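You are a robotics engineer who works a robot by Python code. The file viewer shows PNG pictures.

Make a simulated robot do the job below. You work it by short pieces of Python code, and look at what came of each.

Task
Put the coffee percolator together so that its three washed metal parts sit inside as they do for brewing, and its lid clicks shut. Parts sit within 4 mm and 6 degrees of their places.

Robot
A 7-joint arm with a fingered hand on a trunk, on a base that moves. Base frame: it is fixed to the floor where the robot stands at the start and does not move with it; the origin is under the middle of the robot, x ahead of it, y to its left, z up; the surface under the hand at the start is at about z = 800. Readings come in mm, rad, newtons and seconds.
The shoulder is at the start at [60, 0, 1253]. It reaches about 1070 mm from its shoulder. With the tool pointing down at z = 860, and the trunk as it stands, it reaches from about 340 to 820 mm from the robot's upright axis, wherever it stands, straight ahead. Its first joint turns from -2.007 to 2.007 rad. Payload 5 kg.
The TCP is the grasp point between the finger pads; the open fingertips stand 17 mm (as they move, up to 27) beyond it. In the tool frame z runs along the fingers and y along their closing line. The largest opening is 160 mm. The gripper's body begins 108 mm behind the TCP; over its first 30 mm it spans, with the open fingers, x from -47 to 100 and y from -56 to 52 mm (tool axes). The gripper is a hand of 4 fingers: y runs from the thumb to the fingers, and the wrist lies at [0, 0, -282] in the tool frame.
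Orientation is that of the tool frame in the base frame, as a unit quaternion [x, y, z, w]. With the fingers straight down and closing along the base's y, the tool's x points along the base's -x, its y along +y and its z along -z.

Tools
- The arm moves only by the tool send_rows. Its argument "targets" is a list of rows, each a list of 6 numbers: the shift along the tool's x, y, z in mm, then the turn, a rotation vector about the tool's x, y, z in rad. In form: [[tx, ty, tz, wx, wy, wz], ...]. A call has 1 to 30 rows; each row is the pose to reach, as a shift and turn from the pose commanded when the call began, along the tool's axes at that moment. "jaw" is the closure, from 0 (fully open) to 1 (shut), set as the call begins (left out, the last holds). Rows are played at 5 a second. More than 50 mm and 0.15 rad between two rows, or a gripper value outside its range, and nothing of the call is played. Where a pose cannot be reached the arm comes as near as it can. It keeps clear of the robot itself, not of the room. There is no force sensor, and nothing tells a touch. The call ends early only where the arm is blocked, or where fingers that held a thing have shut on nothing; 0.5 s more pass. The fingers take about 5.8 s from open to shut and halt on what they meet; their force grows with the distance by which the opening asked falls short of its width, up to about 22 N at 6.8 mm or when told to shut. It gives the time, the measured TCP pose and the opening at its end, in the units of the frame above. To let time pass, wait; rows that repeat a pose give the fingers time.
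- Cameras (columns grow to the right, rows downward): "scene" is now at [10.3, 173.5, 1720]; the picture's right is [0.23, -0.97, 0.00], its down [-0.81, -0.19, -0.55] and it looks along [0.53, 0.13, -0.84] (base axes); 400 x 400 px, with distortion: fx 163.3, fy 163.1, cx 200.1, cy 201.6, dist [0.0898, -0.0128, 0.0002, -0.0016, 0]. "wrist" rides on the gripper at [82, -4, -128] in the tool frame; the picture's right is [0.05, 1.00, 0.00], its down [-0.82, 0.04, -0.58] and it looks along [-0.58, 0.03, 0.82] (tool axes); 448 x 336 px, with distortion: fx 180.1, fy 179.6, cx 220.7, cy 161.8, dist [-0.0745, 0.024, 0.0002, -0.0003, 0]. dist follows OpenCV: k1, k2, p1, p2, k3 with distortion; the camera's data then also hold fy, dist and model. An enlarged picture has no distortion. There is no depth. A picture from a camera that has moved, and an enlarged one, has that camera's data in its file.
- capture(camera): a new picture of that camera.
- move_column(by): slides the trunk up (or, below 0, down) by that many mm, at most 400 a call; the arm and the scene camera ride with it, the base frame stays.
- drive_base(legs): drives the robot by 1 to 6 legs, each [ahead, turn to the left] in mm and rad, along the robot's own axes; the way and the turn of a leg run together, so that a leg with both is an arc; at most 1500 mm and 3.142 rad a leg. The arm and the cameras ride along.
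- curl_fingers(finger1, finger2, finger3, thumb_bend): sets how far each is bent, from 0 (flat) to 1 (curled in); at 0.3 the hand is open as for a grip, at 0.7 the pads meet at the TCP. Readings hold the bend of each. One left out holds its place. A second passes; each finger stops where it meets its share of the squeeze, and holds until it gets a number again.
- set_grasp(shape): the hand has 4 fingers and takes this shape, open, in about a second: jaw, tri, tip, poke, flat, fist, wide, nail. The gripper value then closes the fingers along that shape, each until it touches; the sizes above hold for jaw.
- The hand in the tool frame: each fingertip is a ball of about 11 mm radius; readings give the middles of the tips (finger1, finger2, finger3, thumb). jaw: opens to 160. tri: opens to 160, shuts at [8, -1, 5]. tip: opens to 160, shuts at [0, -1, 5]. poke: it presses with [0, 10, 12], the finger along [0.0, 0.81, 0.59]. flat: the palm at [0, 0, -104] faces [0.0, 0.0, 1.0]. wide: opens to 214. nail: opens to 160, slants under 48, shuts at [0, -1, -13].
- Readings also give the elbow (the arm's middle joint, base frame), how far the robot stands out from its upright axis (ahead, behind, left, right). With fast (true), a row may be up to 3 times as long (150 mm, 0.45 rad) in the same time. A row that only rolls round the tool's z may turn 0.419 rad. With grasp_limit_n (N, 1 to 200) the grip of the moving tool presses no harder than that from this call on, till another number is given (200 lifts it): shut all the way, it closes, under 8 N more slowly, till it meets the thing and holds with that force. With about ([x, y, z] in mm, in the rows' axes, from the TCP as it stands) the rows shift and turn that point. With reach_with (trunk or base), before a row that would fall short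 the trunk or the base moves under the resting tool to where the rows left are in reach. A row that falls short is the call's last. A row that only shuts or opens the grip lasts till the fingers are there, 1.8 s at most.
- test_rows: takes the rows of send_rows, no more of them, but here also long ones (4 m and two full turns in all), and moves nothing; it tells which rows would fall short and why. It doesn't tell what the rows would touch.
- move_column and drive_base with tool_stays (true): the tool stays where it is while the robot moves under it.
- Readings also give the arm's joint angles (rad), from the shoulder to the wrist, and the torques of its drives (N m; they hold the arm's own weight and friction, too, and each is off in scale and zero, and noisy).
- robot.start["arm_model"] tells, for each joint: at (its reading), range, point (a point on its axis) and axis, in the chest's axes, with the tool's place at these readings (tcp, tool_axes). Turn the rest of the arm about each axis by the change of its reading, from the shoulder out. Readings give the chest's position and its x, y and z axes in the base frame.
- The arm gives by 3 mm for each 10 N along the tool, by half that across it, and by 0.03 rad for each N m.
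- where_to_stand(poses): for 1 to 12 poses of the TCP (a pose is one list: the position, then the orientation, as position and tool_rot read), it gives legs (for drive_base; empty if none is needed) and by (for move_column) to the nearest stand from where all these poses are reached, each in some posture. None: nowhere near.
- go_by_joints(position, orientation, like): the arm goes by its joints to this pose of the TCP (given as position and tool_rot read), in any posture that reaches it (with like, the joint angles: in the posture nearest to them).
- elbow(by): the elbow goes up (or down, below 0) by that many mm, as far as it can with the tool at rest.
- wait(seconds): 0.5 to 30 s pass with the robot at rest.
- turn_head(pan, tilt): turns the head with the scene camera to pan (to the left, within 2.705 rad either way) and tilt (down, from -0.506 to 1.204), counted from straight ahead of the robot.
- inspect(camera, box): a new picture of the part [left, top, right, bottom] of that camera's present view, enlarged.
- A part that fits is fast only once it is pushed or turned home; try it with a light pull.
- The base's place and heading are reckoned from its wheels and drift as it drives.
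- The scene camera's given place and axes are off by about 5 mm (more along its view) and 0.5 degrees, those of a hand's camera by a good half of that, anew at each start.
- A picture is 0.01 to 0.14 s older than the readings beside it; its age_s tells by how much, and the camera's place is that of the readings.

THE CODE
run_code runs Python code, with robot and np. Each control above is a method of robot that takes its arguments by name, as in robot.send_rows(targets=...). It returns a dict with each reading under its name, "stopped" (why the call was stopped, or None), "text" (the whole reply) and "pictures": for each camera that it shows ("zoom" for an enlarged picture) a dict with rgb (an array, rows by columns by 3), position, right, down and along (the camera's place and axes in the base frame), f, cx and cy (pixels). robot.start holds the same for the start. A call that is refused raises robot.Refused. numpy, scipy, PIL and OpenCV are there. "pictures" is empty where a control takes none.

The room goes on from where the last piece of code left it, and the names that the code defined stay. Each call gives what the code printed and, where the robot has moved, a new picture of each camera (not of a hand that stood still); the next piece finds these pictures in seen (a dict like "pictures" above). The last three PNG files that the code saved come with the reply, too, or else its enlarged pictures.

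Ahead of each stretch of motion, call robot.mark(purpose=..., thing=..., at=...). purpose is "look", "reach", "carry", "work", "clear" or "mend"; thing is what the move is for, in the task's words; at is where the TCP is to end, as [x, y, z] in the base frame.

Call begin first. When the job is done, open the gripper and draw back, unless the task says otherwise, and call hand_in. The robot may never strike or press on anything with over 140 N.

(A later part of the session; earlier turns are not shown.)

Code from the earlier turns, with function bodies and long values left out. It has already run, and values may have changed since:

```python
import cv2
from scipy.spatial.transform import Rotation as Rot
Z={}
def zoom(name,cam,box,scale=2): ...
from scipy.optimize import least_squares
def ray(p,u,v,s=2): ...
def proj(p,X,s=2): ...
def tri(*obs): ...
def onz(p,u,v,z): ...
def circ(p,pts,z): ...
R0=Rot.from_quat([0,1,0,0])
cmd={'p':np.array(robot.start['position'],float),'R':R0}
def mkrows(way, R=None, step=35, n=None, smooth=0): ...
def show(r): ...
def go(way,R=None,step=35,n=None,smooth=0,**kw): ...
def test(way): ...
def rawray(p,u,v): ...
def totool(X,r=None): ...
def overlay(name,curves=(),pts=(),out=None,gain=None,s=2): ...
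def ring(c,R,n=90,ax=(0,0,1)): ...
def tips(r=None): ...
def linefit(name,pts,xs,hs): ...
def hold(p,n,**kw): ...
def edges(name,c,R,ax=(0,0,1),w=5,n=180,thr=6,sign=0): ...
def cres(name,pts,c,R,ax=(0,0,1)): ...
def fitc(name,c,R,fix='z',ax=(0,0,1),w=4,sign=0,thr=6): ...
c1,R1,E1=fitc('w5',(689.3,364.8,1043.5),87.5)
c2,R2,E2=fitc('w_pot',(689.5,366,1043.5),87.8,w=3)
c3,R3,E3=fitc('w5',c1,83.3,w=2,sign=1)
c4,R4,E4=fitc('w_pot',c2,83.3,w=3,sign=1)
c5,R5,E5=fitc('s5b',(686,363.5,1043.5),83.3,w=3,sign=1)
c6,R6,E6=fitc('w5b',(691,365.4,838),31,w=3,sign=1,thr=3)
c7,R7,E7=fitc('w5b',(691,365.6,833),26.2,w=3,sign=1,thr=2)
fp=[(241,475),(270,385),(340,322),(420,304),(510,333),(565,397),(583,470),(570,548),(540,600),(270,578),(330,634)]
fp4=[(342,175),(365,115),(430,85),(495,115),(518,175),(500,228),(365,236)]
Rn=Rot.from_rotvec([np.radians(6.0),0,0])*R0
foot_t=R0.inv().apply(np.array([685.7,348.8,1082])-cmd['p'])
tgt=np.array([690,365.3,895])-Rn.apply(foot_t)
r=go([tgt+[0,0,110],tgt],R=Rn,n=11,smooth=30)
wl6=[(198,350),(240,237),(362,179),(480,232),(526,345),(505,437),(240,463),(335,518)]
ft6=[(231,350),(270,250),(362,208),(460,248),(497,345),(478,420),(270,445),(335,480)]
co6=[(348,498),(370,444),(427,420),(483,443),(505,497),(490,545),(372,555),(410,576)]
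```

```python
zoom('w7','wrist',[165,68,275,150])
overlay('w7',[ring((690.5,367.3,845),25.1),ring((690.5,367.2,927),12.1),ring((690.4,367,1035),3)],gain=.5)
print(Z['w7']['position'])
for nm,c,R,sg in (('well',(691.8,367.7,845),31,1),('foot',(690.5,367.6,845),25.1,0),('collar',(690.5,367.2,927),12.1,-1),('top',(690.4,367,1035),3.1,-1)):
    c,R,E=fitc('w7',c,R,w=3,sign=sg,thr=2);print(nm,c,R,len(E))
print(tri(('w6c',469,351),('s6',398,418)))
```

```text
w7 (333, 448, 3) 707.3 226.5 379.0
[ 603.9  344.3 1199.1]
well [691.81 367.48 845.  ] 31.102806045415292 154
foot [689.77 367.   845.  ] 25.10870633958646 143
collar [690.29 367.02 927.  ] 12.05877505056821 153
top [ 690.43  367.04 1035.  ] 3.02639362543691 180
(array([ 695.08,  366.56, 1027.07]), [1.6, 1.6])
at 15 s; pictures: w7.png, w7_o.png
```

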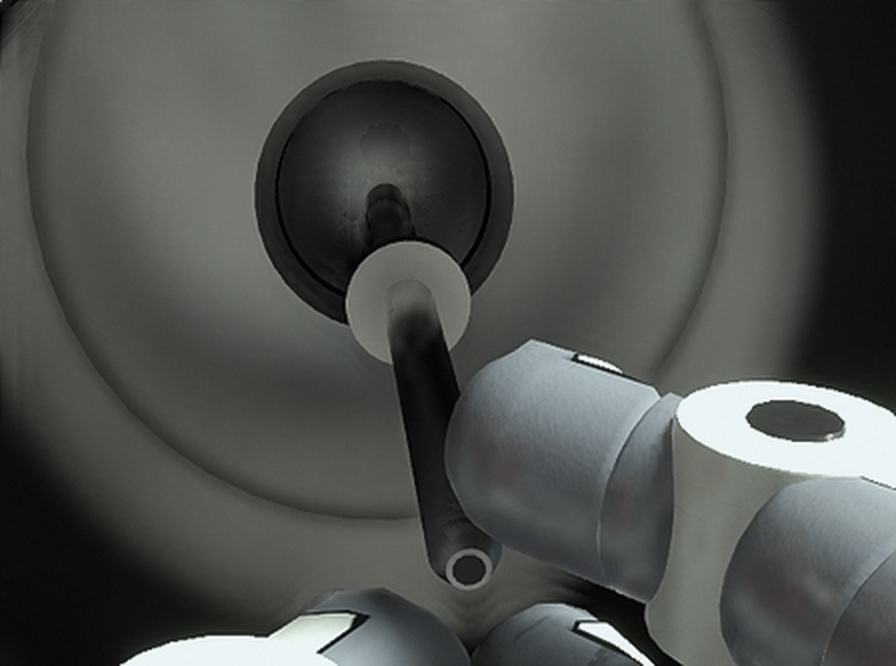

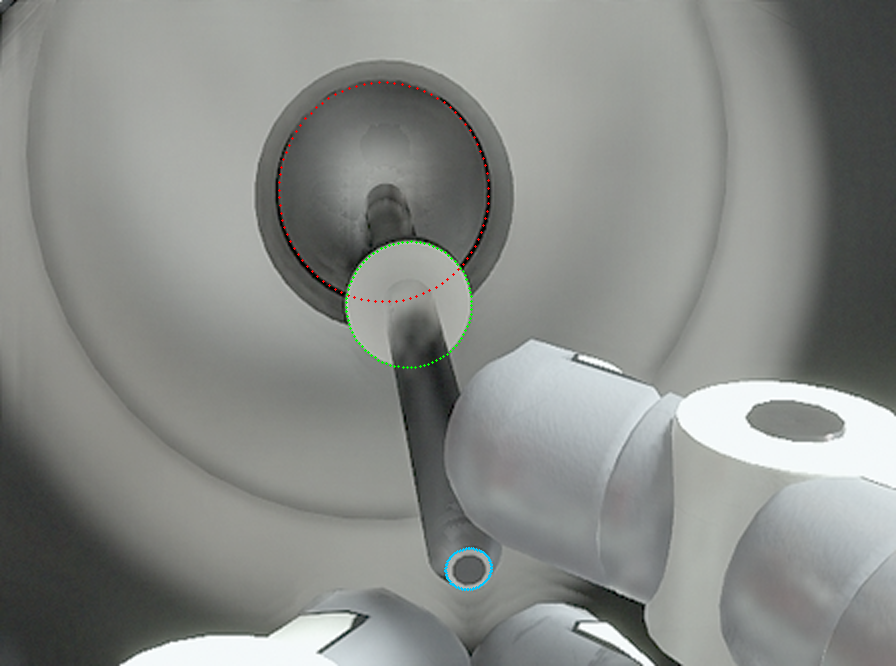

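```python
PINCH=np.array([-3,1.8,6.0])
g=np.array([381.7,111.3,872])-Rn.apply(PINCH);print(g)
robot.mark(purpose='reach',thing='basket',at=[float(x) for x in g])
r=go([(645,325,1098),(520,225,1085),g+[0,0,100],g+[0,0,52]],n=18,smooth=50,jaw=0.75)
zoom('w8','wrist',[140,55,310,182])
zoom('w8f','wrist',[235,110,335,205])
print(Z['w8']['position'],Rn.inv().apply(Z['w8']['position']-cmd['p']))
overlay('w8',[ring((381.7,111.3,864),72.2),ring((381.7,111.3,893),7.6)])
```

```text
[378.7  108.88 877.78]
t 19.4 stopped None pos [379.5, 107.3, 929.1] cmd [378.7  108.88 929.78] rot err(deg) [-0.16, 0.12, -0.11] w 39.2
  tips [[29.9, 32.0, 7.0], [-0.2, 30.2, 7.2], [-29.8, 30.5, 7.3], [0.6, -33.5, 4.4]] 
  q [0.129, 0.48, 0.387, 2.473, -0.426, 0.243, -1.058] tau [-0.6, -14.16, 1.63, -3.43, -0.21, -0.35, 0.23] chest [0.8, -0.2, 1253.5]
w8 (333, 448, 3) 453.7 212.2 280.7
w8f (333, 448, 3) 609.0 -0.1 181.6
[ 295.    91.7 1054.8] [  83.7    -4.02 -126.13]
at 19 s; pictures: scene, wrist, w8.png, w8f.png, w8_o.png
```

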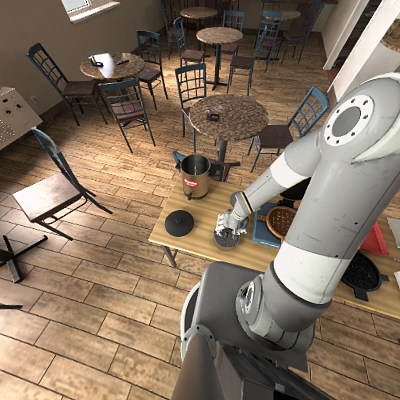

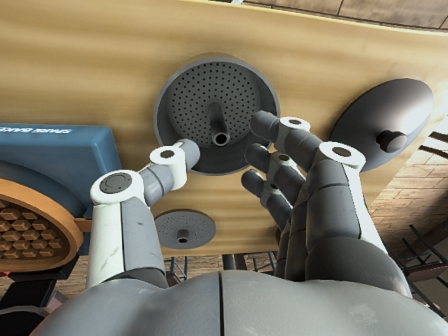

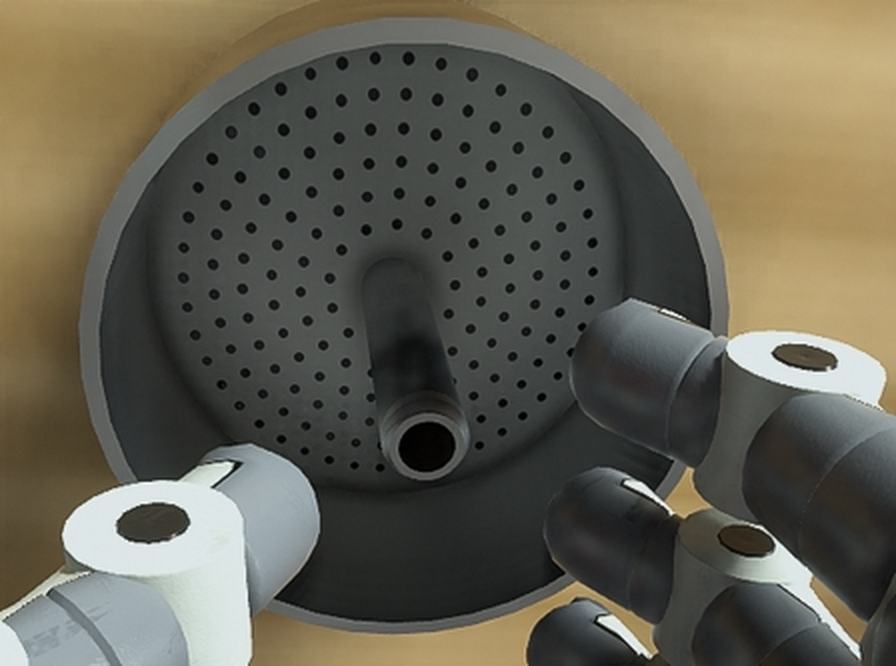

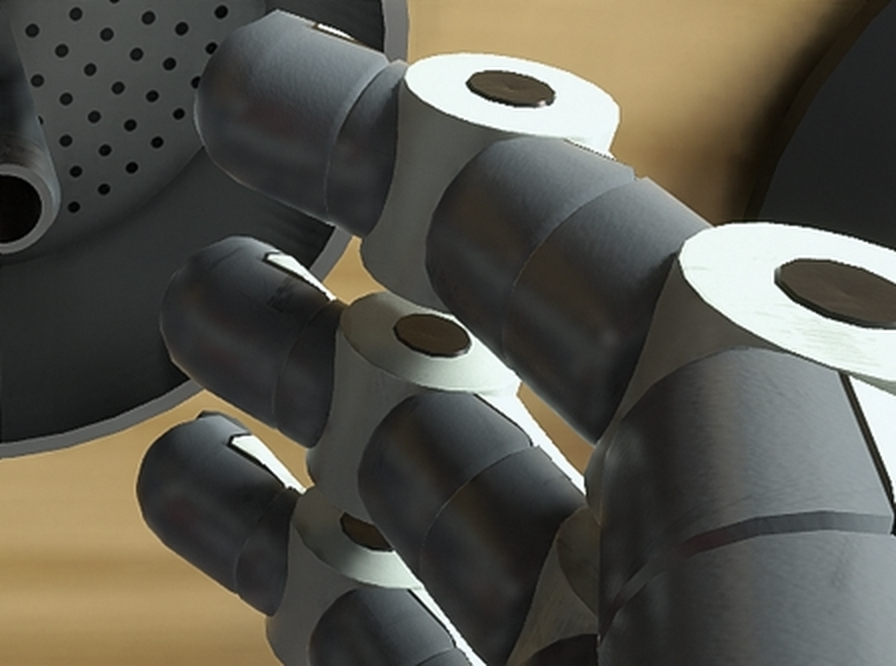

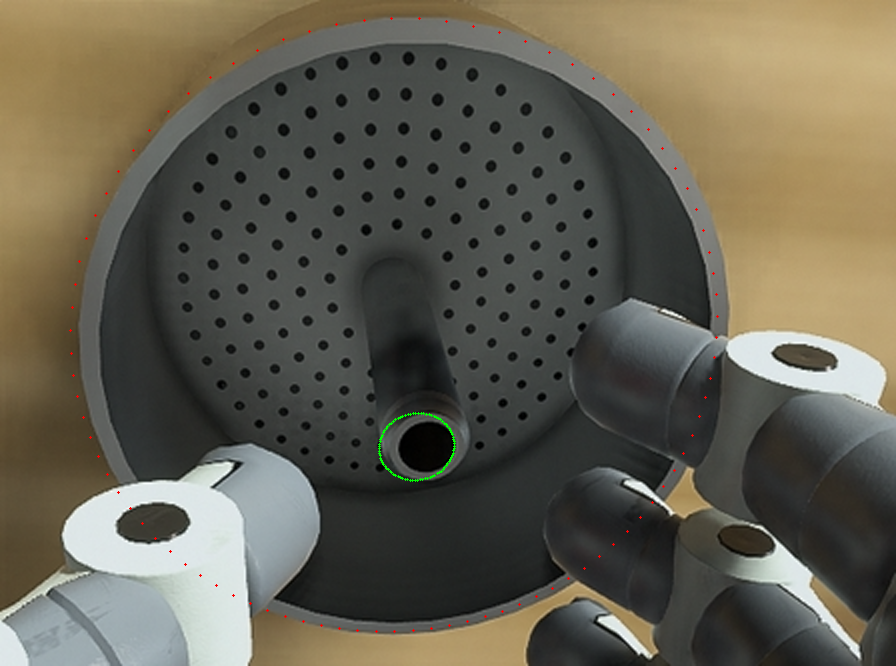

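```python
for nm,c,R,sg in (('rim out',(381.7,113.3,864),72.2,0),('rim in',(381.7,113.3,864),68,1),('tube in',(381.7,113.3,893),5.8,1),('tube top',(381.7,113.3,893),7.4,-1)):
    c,R,E=fitc('w8',c,R,w=3,sign=sg,thr=3);print(nm,c,R,len(E))
print('tube dia',np.linalg.norm(onz('w8',377,430,886)-onz('w8',468,425,886)))
p0=Z['w2_f'];C0=np.c_[p0['right'],p0['down'],p0['along']];CT=R0.as_matrix().T@C0   # camera axes in tool frame
def Rtool(p):
    if isinstance(p,str):p=Z[p]
    return Rot.from_matrix(np.c_[p['right'],p['down'],p['along']]@CT.T)
def linefit(name,pts,xs,hs):
    p=Z[name];Rt=Rtool(p)
    def f(a):
        P=np.array([[a[0]+x+a[3]*h,a[1],a[2]] for x,h in zip(xs,hs)])
        return np.r_[(proj(p,Rt.apply(P)+p['position'])-np.array(pts)).ravel(),1e-4*a[3]]
    s=least_squares(f,[-82,30,130,10]);return s.x,s.fun
print(linefit('w8f',[(406,75),(360,250),(343,316),(308,462),(294,520),(266,630)],[30,30,0,0,-30,-30],[1,-1]*3))
print(linefit('w8f',[(511,87),(432,334),(371,529)],[30,0,-30],[0]*3))
print(linefit('w8f',[(196,90),(161,305),(137,478)],[30,0,-30],[0]*3))
print(linefit('w8f',[(278,10),(240,236),(205,411)],[30,0,-30],[0]*3))
print(np.degrees((Rtool('w8')*R0.inv()).as_rotvec()))
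test([(378.7,110.5,878),(378.7,110.5,960),(480,200,1150),(687,364,1150),(687,364,1000)])
zoom('w8l','wrist',[325,70,445,180])
zoom('w8s','wrist',[145,200,225,260])
zoom('s8','scene',[162,143,229,210])
print(fitc('s8',(687,363.5,1043.5),82.5,w=3,sign=1)[:2])
```

```text
rim out [382.04 113.53 864.  ] 72.81161716145242 149
rim in [382.03 113.55 864.  ] 68.69819748436181 135
tube in [381.69 113.39 893.  ] 5.7458126704383945 180
tube top [381.72 113.48 893.  ] 7.65918371899485 162
tube dia 19.00930981197131
(array([-84.73,  43.08, 116.43,  10.34]), array([ 0.84, -3.03,  1.05,  1.45, -0.01,  6.26, -0.52, -0.54, -0.75, -2.75, -1.09, -1.64,  0.  ]))
(array([-74.92,  53.26, 115.36,   0.  ]), array([-1.81, -0.91,  0.49,  1.08,  1.77, -0.04,  0.  ]))
(array([-85.19,  25.85, 135.7 ,   0.  ]), array([-0.89, -0.01,  1.57, -0.08, -0.64,  0.1 ,  0.  ]))
(array([-77.45,  35.65, 142.01,   0.  ]), array([ 1.64,  1.25, -1.73, -2.7 , -0.12,  1.43,  0.  ]))
[ 5.93  0.01 -0.  ]
every row is in reach
fingertips at the last pose, as now bent (base frame): [[657.0, 395.0, 998.0], [687.0, 394.0, 998.0], [717.0, 395.0, 998.0], [687.0, 331.0, 994.0]]
w8l (333, 448, 3) 512.6 -264.5 277.7
w8s (333, 448, 3) 948.4 418.1 -202.5
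s8 (400, 400, 3) 978.2 226.9 348.5
(array([ 687.24,  363.41, 1043.5 ]), np.float64(82.52973695969966))
at 19 s; pictures: scene, wrist, w8l.png, w8s.png, s8.png
```

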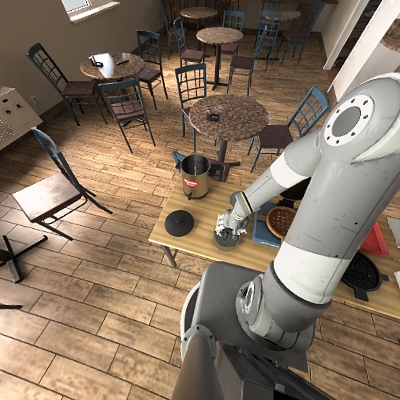

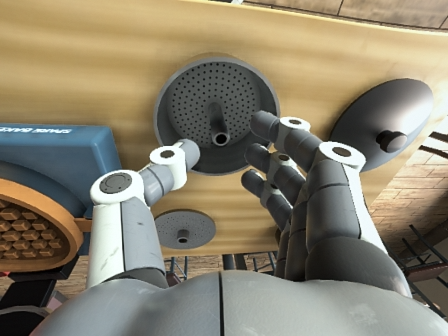

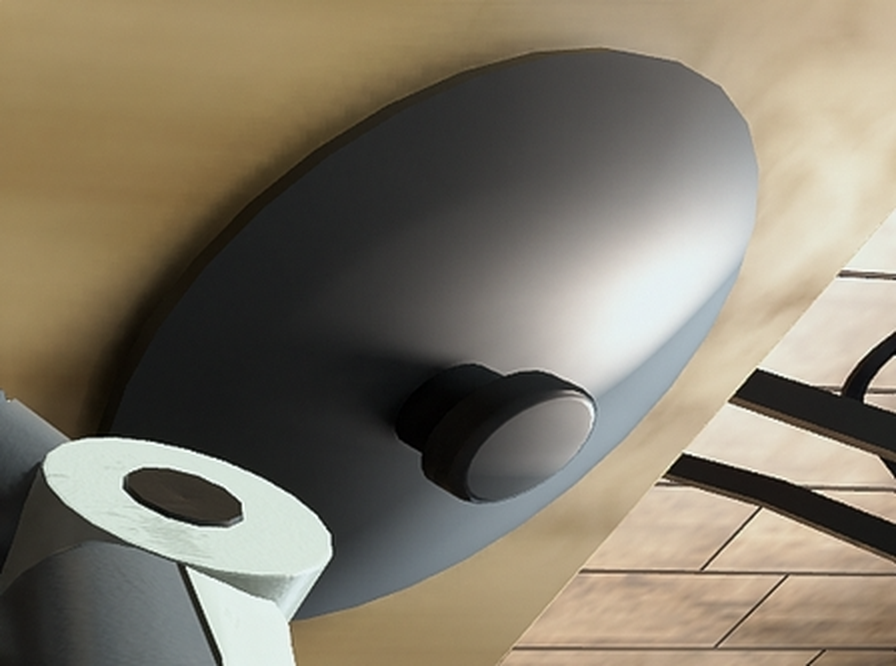

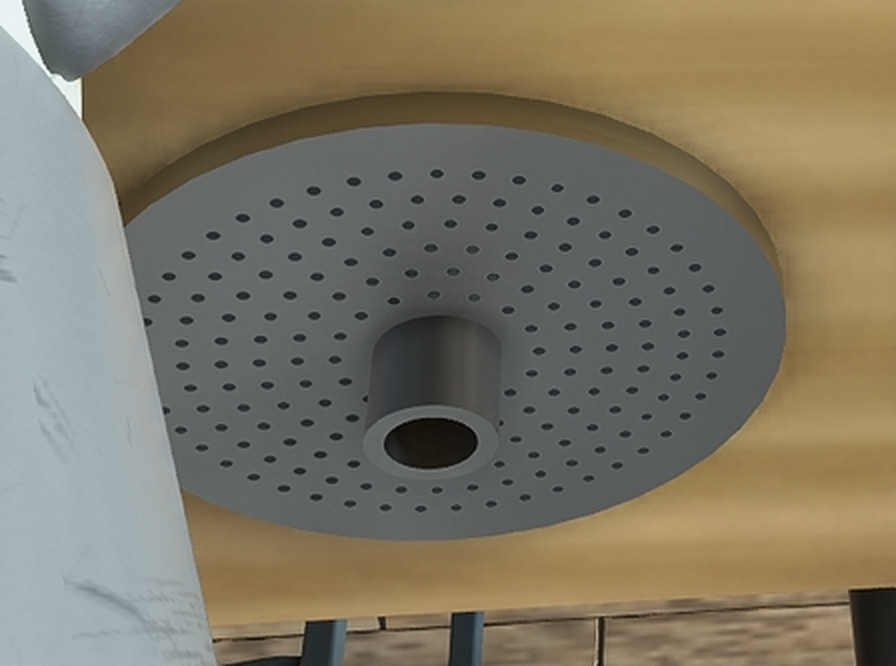

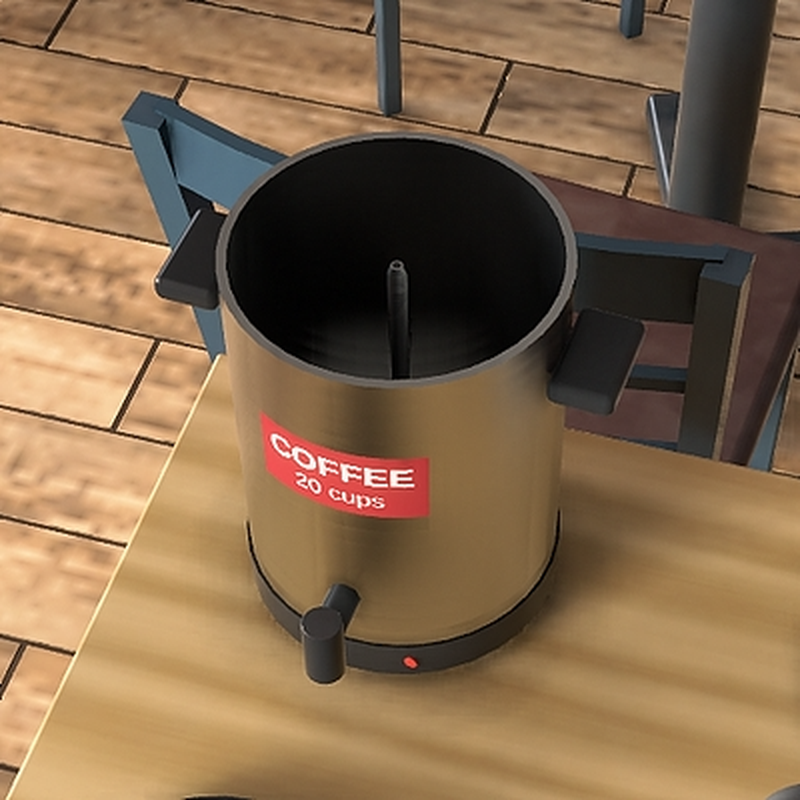

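```python
PC=np.array([-85.1,6.1,134.0])
def pinch(name): return Z[name]['position']+Rtool(name).apply(PC)
g=cmd['p']+np.array([381.8,113.5,874])-pinch('w8');print(g)
robot.mark(purpose='reach',thing='basket',at=[float(x) for x in g])
r=go([g],n=5,jaw=0.80)
zoom('w9','wrist',[130,45,320,187])
print('pinch',pinch('w9'))
for nm,c,R,sg in (('rim in',(381.7,113.3,864),68.6,1),('tube in',(381.7,113.3,893),5.8,1)):
    c,R,E=fitc('w9',c,R,w=4,sign=sg,thr=3);print(nm,c,R,len(E))
overlay('w9',[],[pinch('w9')])
```

```text
[380.43 110.78 881.65]
t 20.7 stopped None pos [379.1, 111.2, 882.6] cmd [380.43 110.78 881.65] rot err(deg) [-0.16, 0.12, -0.11] w 31.8
  tips [[30.1, 26.2, 6.9], [0.4, 27.3, 5.6], [-29.5, 26.6, 7.6], [1.1, -29.3, 3.3]] 
  q [-0.021, 0.62, 0.232, 2.438, -0.443, 0.094, -0.963] tau [0.24, -16.58, 1.14, -1.91, -0.01, -0.37, 0.31] chest [0.7, -0.3, 1253.5]
w9 (333, 448, 3) 403.7 213.4 274.8
pinch [381.96 113.98 875.55]
rim in [383.03 113.35 864.  ] 69.60420189758214 100
tube in [382.99 113.26 893.  ] 5.84910542480439 180
at 21 s; pictures: scene, wrist, w9.png, w9_o.png
```

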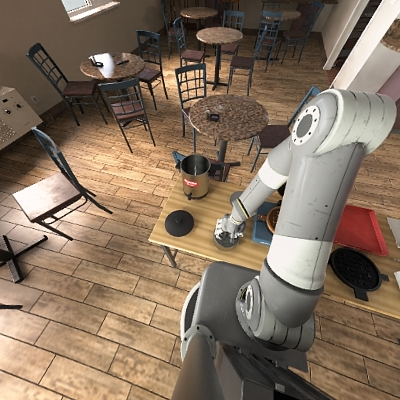

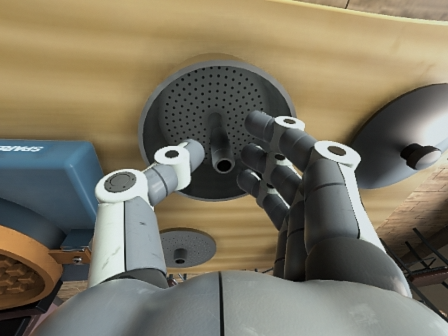

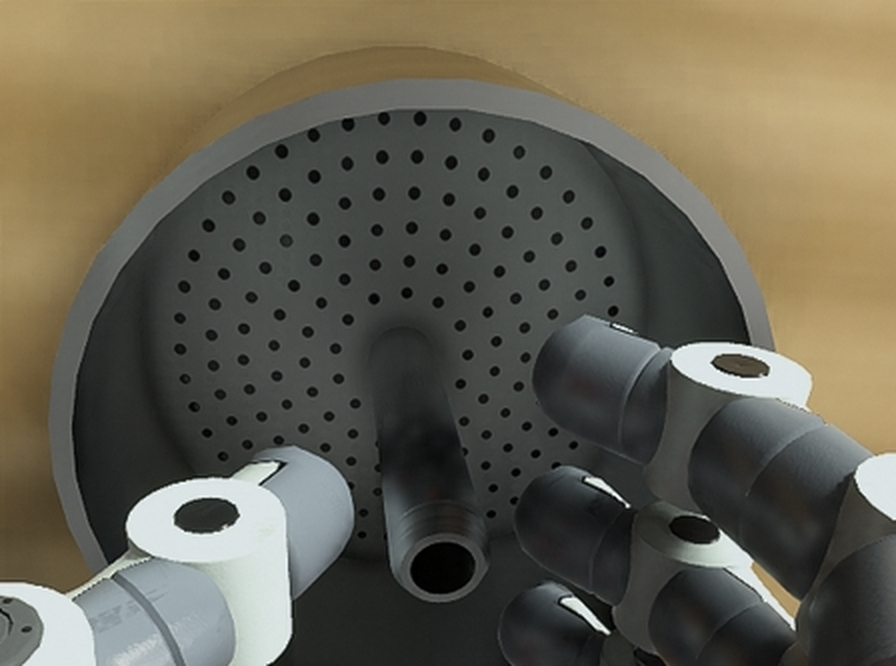

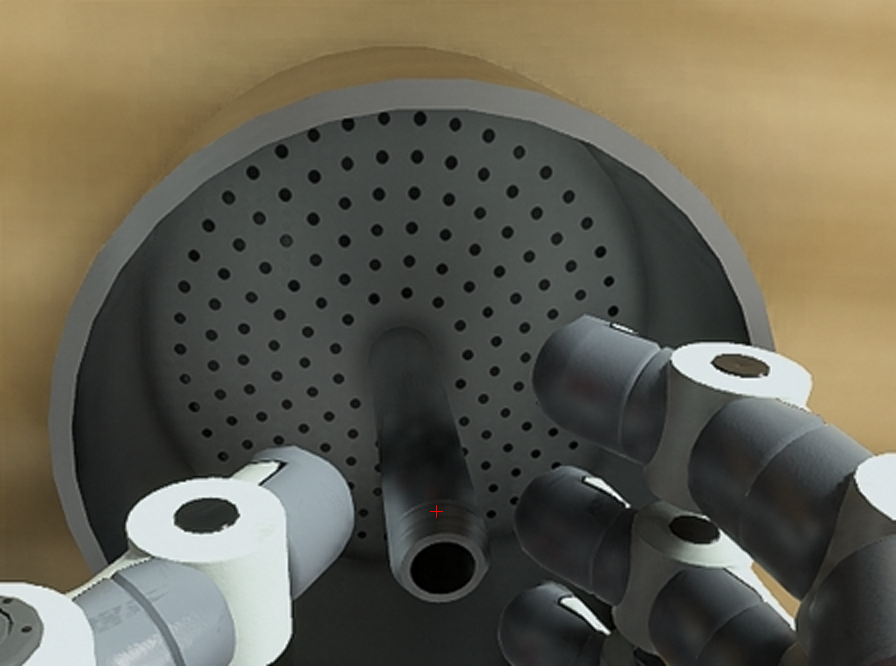

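```python
r=hold(cmd['p'],1,jaw=1.0,grasp_limit_n=7)
print(r['bend'])
zoom('w10','wrist',[130,45,320,187])
def basketfit(nm,dz,c0):
    out=[]
    for t,z,R,sg in (('rim in',864,69.6,1),('tube in',893,5.85,1)):
        c,R,E=fitc(nm,(c0[0],c0[1],z+dz),R,w=5,sign=sg,thr=3);print(t,c,round(R,2),len(E),'rel pinch',c-pinch(nm));out.append(E)
    return out
E=basketfit('w10',0,(383,113.3))
```

```text
t 22.6 stopped None pos [379.1, 111.3, 883.0] cmd [380.43 110.78 881.65] rot err(deg) [-0.16, 0.12, -0.11] w 9.1
  tips [[30.1, 8.4, 5.4], [-0.3, 16.8, 7.0], [-29.7, 8.5, 5.1], [0.5, -17.2, 4.2]] 
  q [-0.023, 0.618, 0.232, 2.44, -0.443, 0.094, -0.963] tau [0.59, -16.12, 2.74, -1.9, -0.17, -0.14, 0.13] chest [0.7, -0.3, 1253.5]
[0.71, 0.66, 0.71, 0.67]
w10 (333, 448, 3) 403.7 213.4 274.8
rim in [382.23 115.31 864.  ] 69.68 106 rel pinch [  0.36   1.19 -11.93]
tube in [382.15 115.18 893.  ] 5.84 180 rel pinch [ 0.27  1.06 17.07]
at 23 s; pictures: scene, wrist, w10.png
```

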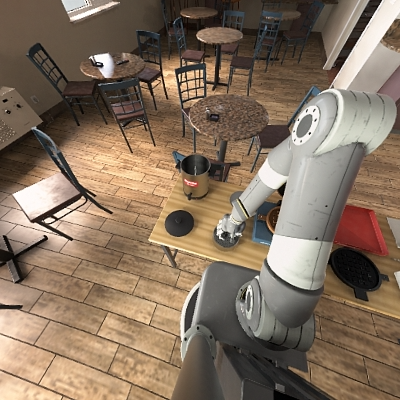

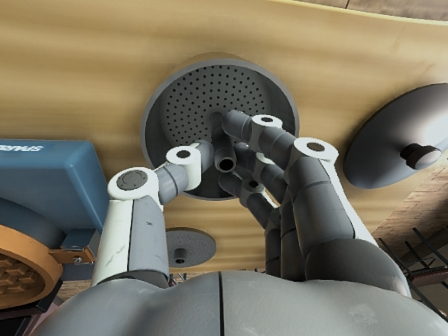

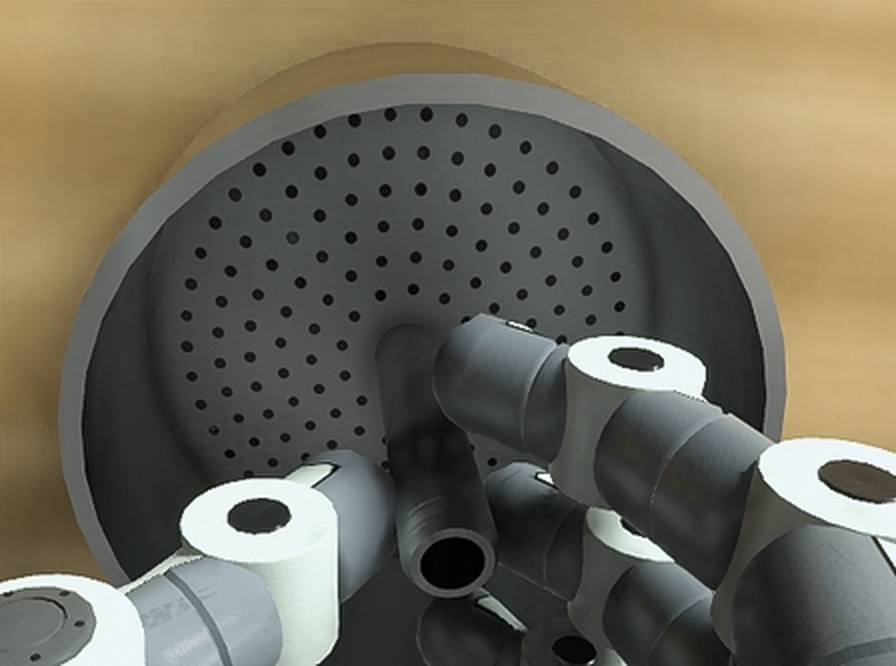

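```python
robot.mark(purpose='carry',thing='basket',at=[689,364,1008])
r=go([cmd['p']+[0,0,22]],n=6)
zoom('w11','wrist',[130,45,320,187])
E=basketfit('w11',pinch('w11')[2]-pinch('w10')[2],(382.2,115.2))
print(pinch('w11'))
```

```text
t 24.2 stopped None pos [378.7, 109.3, 903.6] cmd [380.43 110.78 903.65] rot err(deg) [-0.16, 0.01, -0.11] w 8.3
  tips [[30.4, 7.3, 4.8], [-0.3, 16.8, 7.0], [-30.8, 6.9, 5.1], [0.5, -17.2, 4.2]] 
  q [0.038, 0.552, 0.3, 2.457, -0.447, 0.162, -0.993] tau [0.44, -15.16, 1.78, -2.25, -0.05, -0.23, 0.19] chest [0.7, -0.2, 1253.5]
w11 (333, 448, 3) 403.7 213.4 274.8
rim in [380.86 113.2  885.28] 69.28 104 rel pinch [ -0.13   0.58 -11.93]
tube in [380.4  113.99 914.28] 5.86 180 rel pinch [-0.59  1.38 17.07]
[380.99 112.62 897.21]
at 24 s; pictures: scene, wrist, w11.png
```

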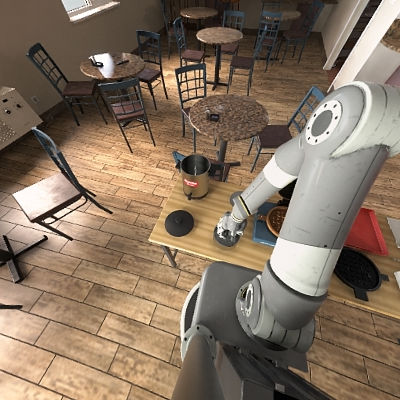

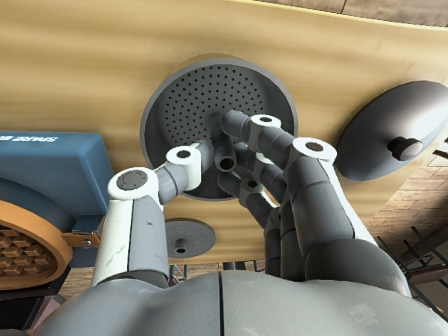

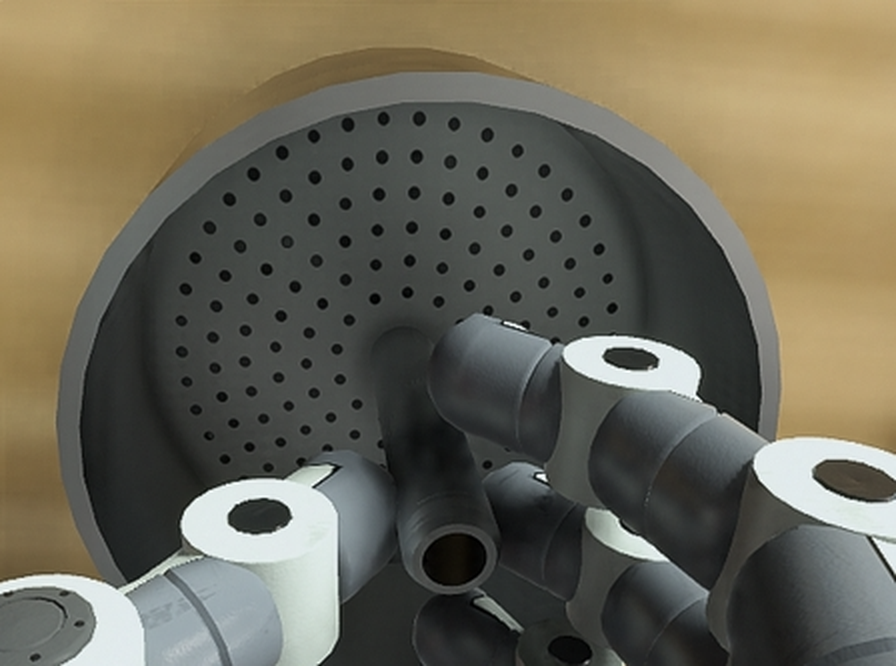

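```python
def holes(name,amin=8,amax=80):
    g=Z[name]['rgb'].astype(np.float32).mean(2)
    bg=cv2.medianBlur(g.astype(np.uint8),15).astype(np.float32)
    m=((g<0.62*bg)&(bg>25)).astype(np.uint8)
    n,lab,st,ce=cv2.connectedComponentsWithStats(m)
    ok=[i for i in range(1,n) if amin<=st[i,4]<=amax and st[i,4]>0.6*st[i,2]*st[i,3] and 0.6<st[i,2]/st[i,3]<1.7]
    return (ce[ok]+.5)*2-.5
for nm in ('w8','w9'):
    H=holes(nm);P=np.array([onz(nm,u,v,803) for u,v in H])[:,:2]
    c=np.array([382.5,113.4])
    rr=np.linalg.norm(P-c,axis=1);print(np.sort(rr).round(0))
    best=least_squares(lambda a:(lambda r:(r-a[2])-np.round((r-a[2])/a[3])*a[3])(np.linalg.norm(P-a[:2],axis=1)),[*c,rr.min()+.5,(np.sort(rr)[-15]-rr.min())/5],loss='cauchy',f_scale=.3)
    print(nm,best.x,np.median(abs(best.fun)))
```

```text
[16. 17. 17. 18. 19. 19. 20. 20. 20. 20. 24. 24. 24. 25. 25. 26. 26. 27. 27. 28. 28. 28. 28. 28. 28. 31. 31. 32. 32. 32. 32. 33. 33. 33. 34. 34. 34.
 35. 35. 35. 35. 36. 36. 36. 36. 36. 36. 39. 39. 39. 39. 40. 40. 40. 40. 40. 41. 41. 41. 41. 42. 42. 42. 43. 43. 43. 43. 43. 44. 44. 44. 44. 44. 44.
 44. 47. 47. 47. 48. 48. 48. 48. 48. 48. 49. 49. 49. 49. 50. 50. 50. 50. 50. 51. 51. 51. 51. 51. 51. 51. 52. 52. 52. 52. 52. 52. 52. 55. 55. 55. 55.
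 55. 55. 55. 55. 56. 56. 56. 56. 56. 56. 56. 57. 57. 57. 57. 57. 58. 58. 58. 58. 58. 58. 59. 59. 59. 59. 59. 59. 60. 60. 60. 60. 60. 60. 60. 60. 60.]
w8 [361.51 110.42  25.3    3.4 ] 0.6916378336493914
[ 16.  17.  18.  18.  19.  19.  20.  20.  20.  20.  24.  24.  24.  25.  25.  26.  26.  26.  27.  27.  28.  28.  28.  28.  28.  32.  32.  32.  32.
  33.  33.  33.  33.  34.  34.  34.  35.  35.  35.  35.  36.  36.  36.  36.  36.  36.  39.  39.  39.  40.  40.  41.  41.  42.  42.  42.  42.  43.
  43.  43.  43.  43.  44.  44.  44.  44.  44.  44.  44.  47.  47.  48.  48.  49.  49.  50.  50.  50.  50.  51.  51.  51.  51.  51.  51.  51.  52.
  52.  52.  52.  52.  52.  52.  52.  55.  55.  55.  56.  57.  57.  58.  58.  58.  58.  58.  58.  59.  59.  59.  59.  59.  59.  59.  59.  60.  60.
  60.  60.  60.  60.  60.  60.  60. 142. 146.]
w9 [355.71 107.49  26.47   1.9 ] 0.38516533527481833
at 24 s; pictures: none, as the robot has not moved
```

```python
def bobs(nm,c,ax,M):
    ax=np.array(ax,float);ax/=np.linalg.norm(ax);c=np.array(c,float)
    o={}
    o['ri']=edges(nm,c+ax*M['hr'],M['Ri'],ax,4,sign=1,thr=3)
    o['ro']=edges(nm,c+ax*M['hr'],M['Ro'],ax,3,thr=3)
    o['t']=edges(nm,c+ax*M['ht'],M['Rt'],ax,4,n=60,sign=1,thr=3)
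    H=holes(nm);rr=cres(nm,H,c+ax*M['hf'],0,ax);k=np.round((rr-M['r0'])/M['dr']);ok=(k>=0)&(k<=5)
    o['h']=H[ok];o['k']=k[ok];return o
def bres(nm,o,c,ax,M):
    ax=np.array(ax,float);ax/=np.linalg.norm(ax);c=np.array(c,float)
    return np.r_[cres(nm,o['ri'],c+ax*M['hr'],M['Ri'],ax),cres(nm,o['ro'],c+ax*M['hr'],M['Ro'],ax),cres(nm,o['t'],c+ax*M['ht'],M['Rt'],ax),cres(nm,o['h'],c+ax*M['hf'],M['r0']+M['dr']*o['k'],ax) if len(o['h']) else []]
M=dict(hr=64,ht=93,hf=5,Ri=68.7,Ro=72.8,Rt=5.8,r0=18,dr=7.9)
keys=['ht','hf','Ri','Rt','r0','dr']
for nm,c0 in (('w8',(381.9,113.5,800)),('w9',(382,113.2,801.6))):
    o=bobs(nm,c0,(0,0,1),M)
    f=lambda a:bres(nm,o,a[:3],(0,0,1),{**M,'Ro':72.4,**dict(zip(keys,a[3:]))})
    s=least_squares(f,[*c0]+[M[k] for k in keys],loss='cauchy',f_scale=.25);print(nm,s.x,np.median(abs(s.fun)))
M.update(dict(zip(keys,s.x[3:])),Ro=72.4)
def bpose(nm,c0,t0=(0,0)):
    a=np.r_[c0,t0]
    for it in range(3):
        o=bobs(nm,a[:3],(a[3],a[4],1),M)
        s=least_squares(lambda a:bres(nm,o,a[:3],(a[3],a[4],1),M),a,loss='cauchy',f_scale=.25,x_scale=[1,1,1,.01,.01]);a=s.x
    ax=np.r_[a[3:],1];ax/=np.linalg.norm(ax)
    g=a[:3]+ax*74
    print(nm,'bottom',a[:3],'lean deg',np.degrees(a[3:]),'grip pt - pinch (tool)',Rtool(nm).inv().apply(g-pinch(nm)),'res',round(np.median(abs(s.fun)),2))
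    return a[:3],ax
bpose('w9',(382,113.2,802));bpose('w10',(381,115,802));b11=bpose('w11',(381,111.5,823),(-.015,.025))
```

```text
w8 [381.53 113.43 801.09  92.17  -3.04  68.3    5.74  18.12   8.06] 0.05732662394728294
w9 [381.41 113.   802.74  92.36  -2.98  68.29   5.74  18.12   8.06] 0.06380031856349078
w9 bottom [381.38 113.04 802.74] lean deg [ 0.03 -0.07] grip pt - pinch (tool) [ 0.54 -0.9  -1.29] res 0.05
w10 bottom [380.52 114.98 802.82] lean deg [ 0.03 -0.11] grip pt - pinch (tool) [ 1.32  0.81 -0.81] res 0.05
w11 bottom [380.76 112.06 823.75] lean deg [-1.03  1.02] grip pt - pinch (tool) [ 1.56  0.81 -0.44] res 0.06
at 24 s; pictures: none, as the robot has not moved
```

```python
bb=b11[0]-6*b11[1]
d=np.array([690.4,367,1060])-bb; p0=cmd['p'].copy(); print(p0+d)
r=go([p0+[15,12,90],p0+[0.42*d[0],0.42*d[1],d[2]+10],p0+[0.9*d[0],0.9*d[1],d[2]+10],p0+d],n=19,smooth=50)
zoom('w12','wrist',[120,35,330,192])
g=Rtool('w12').apply(Rtool('w11').inv().apply(b11[0]-pinch('w11')))+pinch('w12')
b12=bpose('w12',g,b11[1][:2])
for R,sg in ((82.2,1),(87.3,0)):
    c,R,E=fitc('w12',(690.4,367,1043.5),R,w=4,sign=sg);print(c,R,len(E))
zoom('s12','scene',[162,125,229,192])
```

```text
[ 689.97  365.83 1145.9 ]
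t 28.5 stopped None pos [691.2, 364.8, 1148.4] cmd [ 689.97  365.83 1145.9 ] rot err(deg) [-0.16, 0.11, 0.12] w 7.7
  tips [[30.4, 7.3, 4.8], [-0.4, 15.2, 6.6], [-30.8, 6.9, 5.1], [0.2, -18.5, 4.0]] 
  q [-0.267, 0.922, 0.508, 0.904, -0.796, 1.595, -1.395] tau [0.58, -28.32, 3.7, -9.65, 0.24, -0.27, 0.17] chest [0.6, -0.1, 1253.5]
w12 (333, 448, 3) 363.2 214.4 270.0
w12 bottom [ 693.54  369.06 1067.27] lean deg [-1.64 -0.72] grip pt - pinch (tool) [ 1.68 -0.14 -0.1 ] res 0.06
[ 689.26  366.31 1043.5 ] 81.9078345164197 75
[ 690.26  366.62 1043.5 ] 87.77959264912893 75
s12 (400, 400, 3) 978.2 226.9 454.0
at 28 s; pictures: scene, wrist, w12.png, s12.png
```

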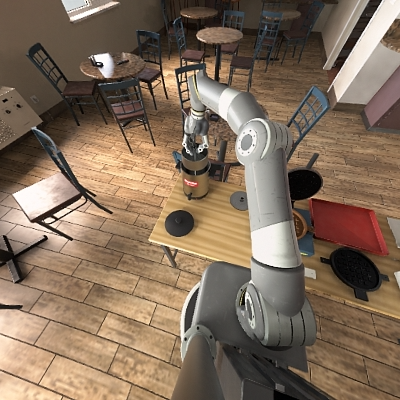

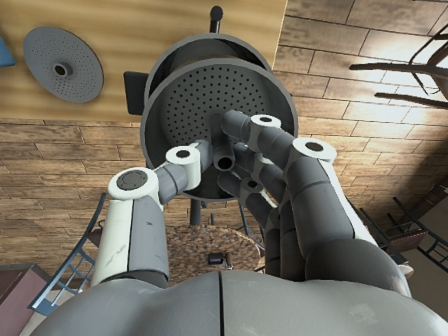

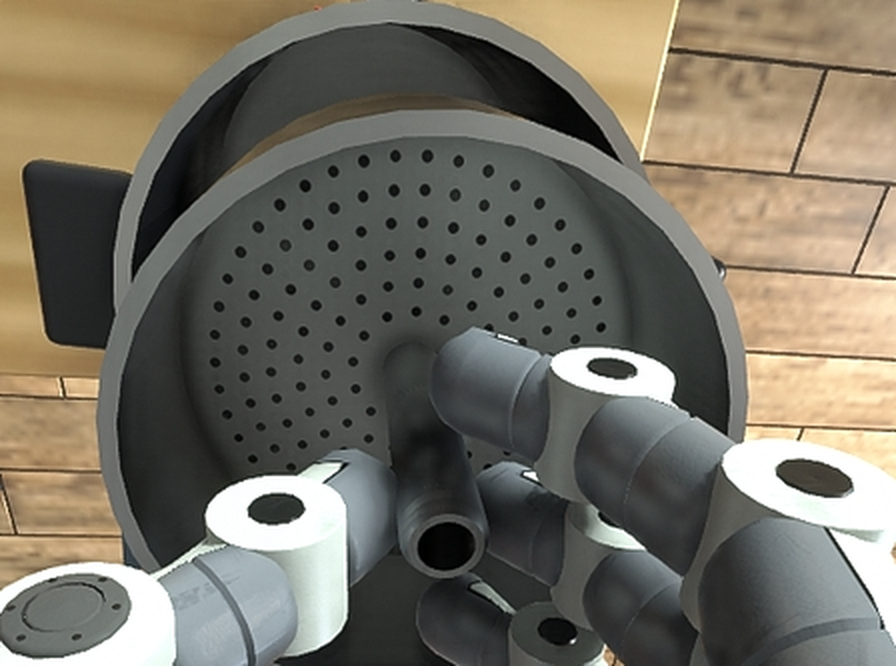

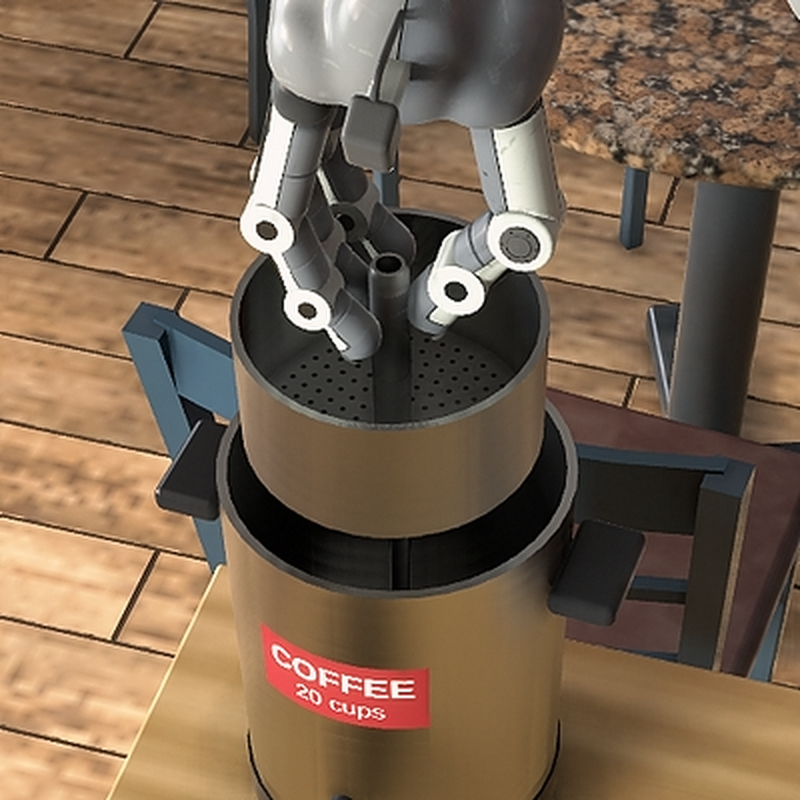

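```python
def potfit(nm,c0=(690,366.7,1043.5)):
    c=np.array(c0,float)
    for w in (4,2):
        Ei=edges(nm,c,82.15,w=w,sign=1);Eo=edges(nm,c,87.25,w=w)
        s=least_squares(lambda a:np.r_[cres(nm,Ei,a,82.15),cres(nm,Eo,a,87.25)],c,loss='cauchy',f_scale=.25);c=s.x
    print('pot',c,'res',round(np.median(abs(s.fun)),2),(abs(s.fun)<.5).sum());return c
def carried(b,old,new): return Rtool(new).apply(Rtool(old).inv().apply(b[0]-pinch(old)))+pinch(new)
pc=potfit('w12')
r=go([cmd['p']+[-3.5,-2.6,-14],cmd['p']+[-3.5,-2.6,-20]],n=3)
zoom('w13','wrist',[120,35,330,192])
b13=bpose('w13',carried(b12,'w12','w13'),b12[1][:2]);pc=potfit('w13')
bb=b13[0]-6*b13[1];print('bottom',bb,'rel pot',bb-pc)
overlay('w13',[ring(bb,72.4,ax=b13[1]),ring(pc,82.15)])
zoom('s13','scene',[162,125,229,192])
sc=np.array([687.24,363.41,1043.5])
overlay('s13',[ring(bb-pc+sc,72.4,ax=b13[1]),ring(sc,82.5),ring(bb-pc+sc+70*b13[1],72.4,ax=b13[1])])
```

```text
pot [ 689.57  366.44 1043.71] res 0.09 131
t 29.3 stopped None pos [687.7, 362.8, 1126.7] cmd [ 686.47  363.23 1125.9 ] rot err(deg) [-0.16, 0.11, 0.01] w 7.7
  tips [[30.4, 7.3, 4.8], [-0.4, 15.2, 6.6], [-30.8, 6.9, 5.1], [0.2, -18.5, 4.0]] 
  q [-0.25, 0.916, 0.517, 0.972, -0.775, 1.52, -1.353] tau [-0.12, -28.15, 3.51, -9.28, 0.2, -0.3, 0.14] chest [0.9, -0.1, 1253.5]
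w13 (333, 448, 3) 363.2 214.4 270.0
w13 bottom [ 689.53  366.46 1046.77] lean deg [-1.67 -1.  ] grip pt - pinch (tool) [ 1.68 -0.17 -0.11] res 0.06
pot [ 689.91  365.64 1043.47] res 0.11 143
bottom [ 689.7   366.57 1040.77] rel pot [-0.21  0.92 -2.7 ]
s13 (400, 400, 3) 978.2 226.9 454.0
at 29 s; pictures: scene, wrist, w13_o.png, s13.png, s13_o.png
```

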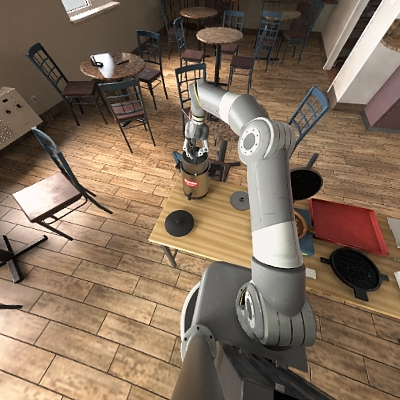

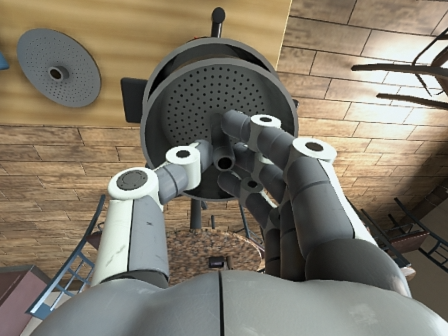

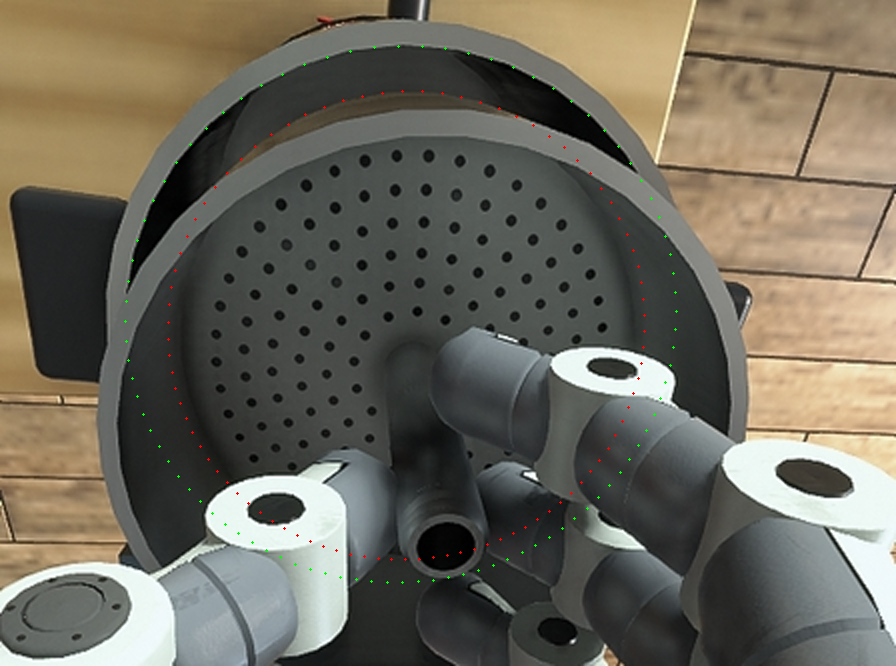

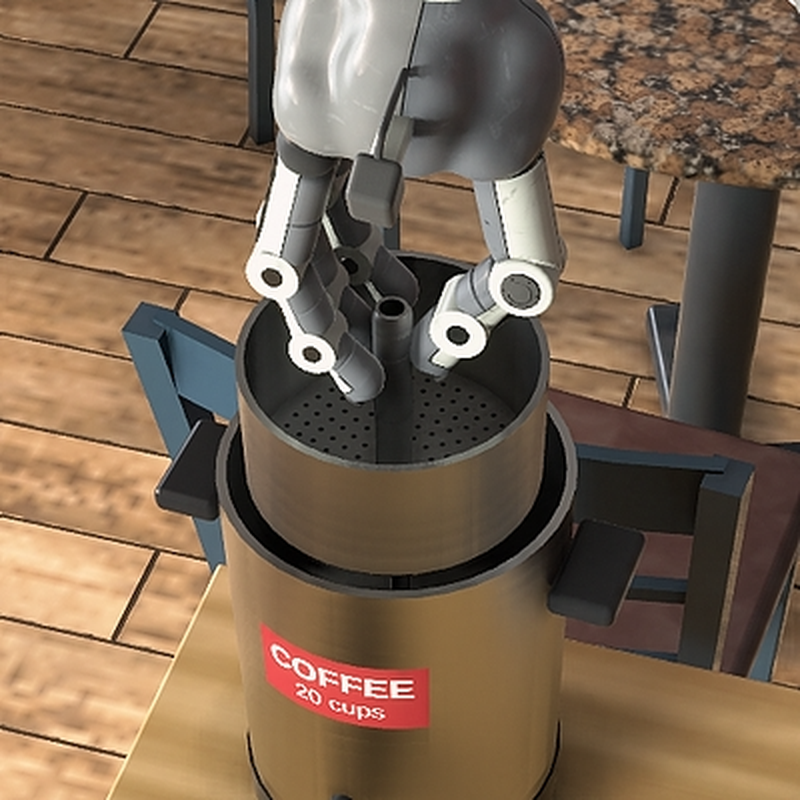

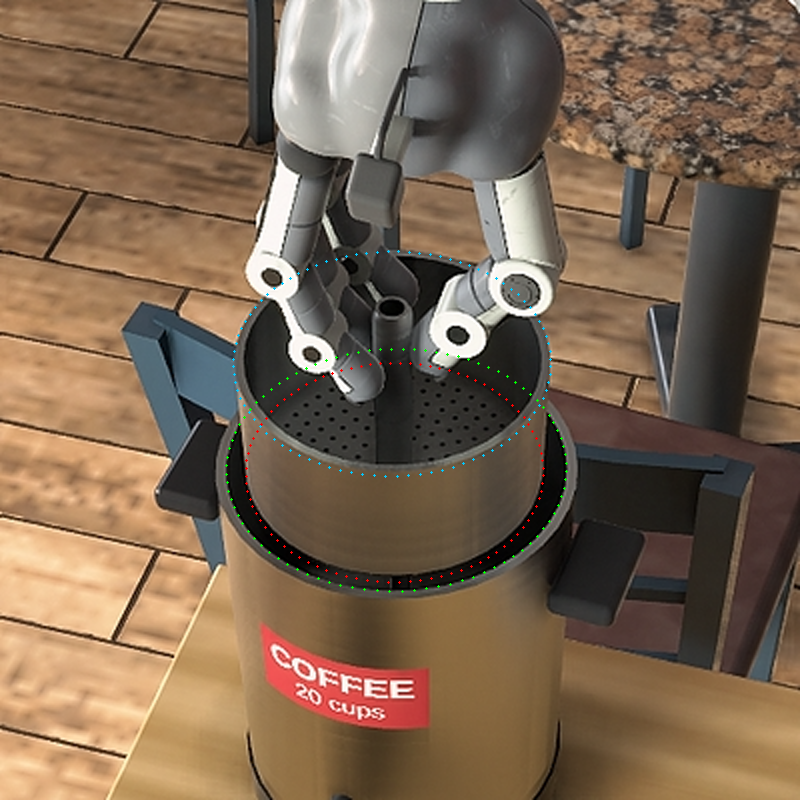

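```python
cam=Z['w13']['position']
for s_ in (1,0.99,0.98,0.97):
    b=cam+s_*(bb-cam);top=b-pc+sc+70*s_*b13[1]
    c,R,E=fitc('s13',top,68.3*s_,ax=b13[1],w=3,sign=1)
    print(s_,'rel pot',b-pc,'scene-minus-pred',(c-top)[:2],'R',round(R,2),round(68.3*s_*82.53/82.15,2),len(E))
```

```text
1 rel pot [-0.21  0.92 -2.7 ] scene-minus-pred [2.06 0.34] R 67.88 68.62 130
0.99 rel pot [-1.07  0.71 -0.57] scene-minus-pred [1.33 0.1 ] R 67.73 67.93 129
0.98 rel pot [-1.92  0.51  1.55] scene-minus-pred [ 0.56 -0.16] R 67.55 67.24 130
0.97 rel pot [-2.78  0.3   3.68] scene-minus-pred [-0.18 -0.41] R 67.4 66.56 130
at 29 s; pictures: none, as the robot has not moved
```

```python
for k in M: M[k]*=0.981
b13=bpose('w13',cam+0.981*(b13[0]-cam),b13[1][:2])
p0=cmd['p'].copy()
r=go([p0+[1.9,-0.5,-2],p0+[1.9,-0.5,-18],p0+[2.4,-0.2,-30]],n=7)
zoom('w14','wrist',[120,35,330,192])
b14=bpose('w14',carried(b13,'w13','w14'),b13[1][:2]);pc=potfit('w14')
bb=b14[0]-6*b14[1];print('bottom',bb,'rel pot',bb-pc,'grip rel pot',b14[0]+74*b14[1]-pc)
```

```text
w13 bottom [ 687.9   366.07 1050.69] lean deg [-1.67 -0.99] grip pt - pinch (tool) [ 3.31 -0.16 -4.06] res 0.06
t 31.1 stopped None pos [688.9, 362.5, 1098.1] cmd [ 688.87  363.03 1095.9 ] rot err(deg) [-0.16, 0.11, 0.01] w 7.7
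  tips [[30.4, 7.3, 4.8], [-0.4, 15.2, 6.6], [-30.8, 6.9, 5.1], [0.2, -18.5, 4.0]] 
  q [-0.244, 0.942, 0.515, 1.002, -0.761, 1.452, -1.323] tau [0.11, -29.36, 3.47, -7.98, 0.09, -0.27, 0.15] chest [0.8, 0.0, 1253.5]
w14 (333, 448, 3) 363.2 214.4 270.0
w14 bottom [ 688.38  366.83 1021.42] lean deg [-0.99 -0.88] grip pt - pinch (tool) [ 3.26 -0.13 -4.12] res 0.06
pot [ 689.49  366.94 1043.8 ] res 0.09 170
bottom [ 688.49  366.92 1015.42] rel pot [ -1.01  -0.02 -28.38] grip rel pot [-2.39 -1.24 51.6 ]
at 31 s; pictures: scene, wrist, w14.png
```

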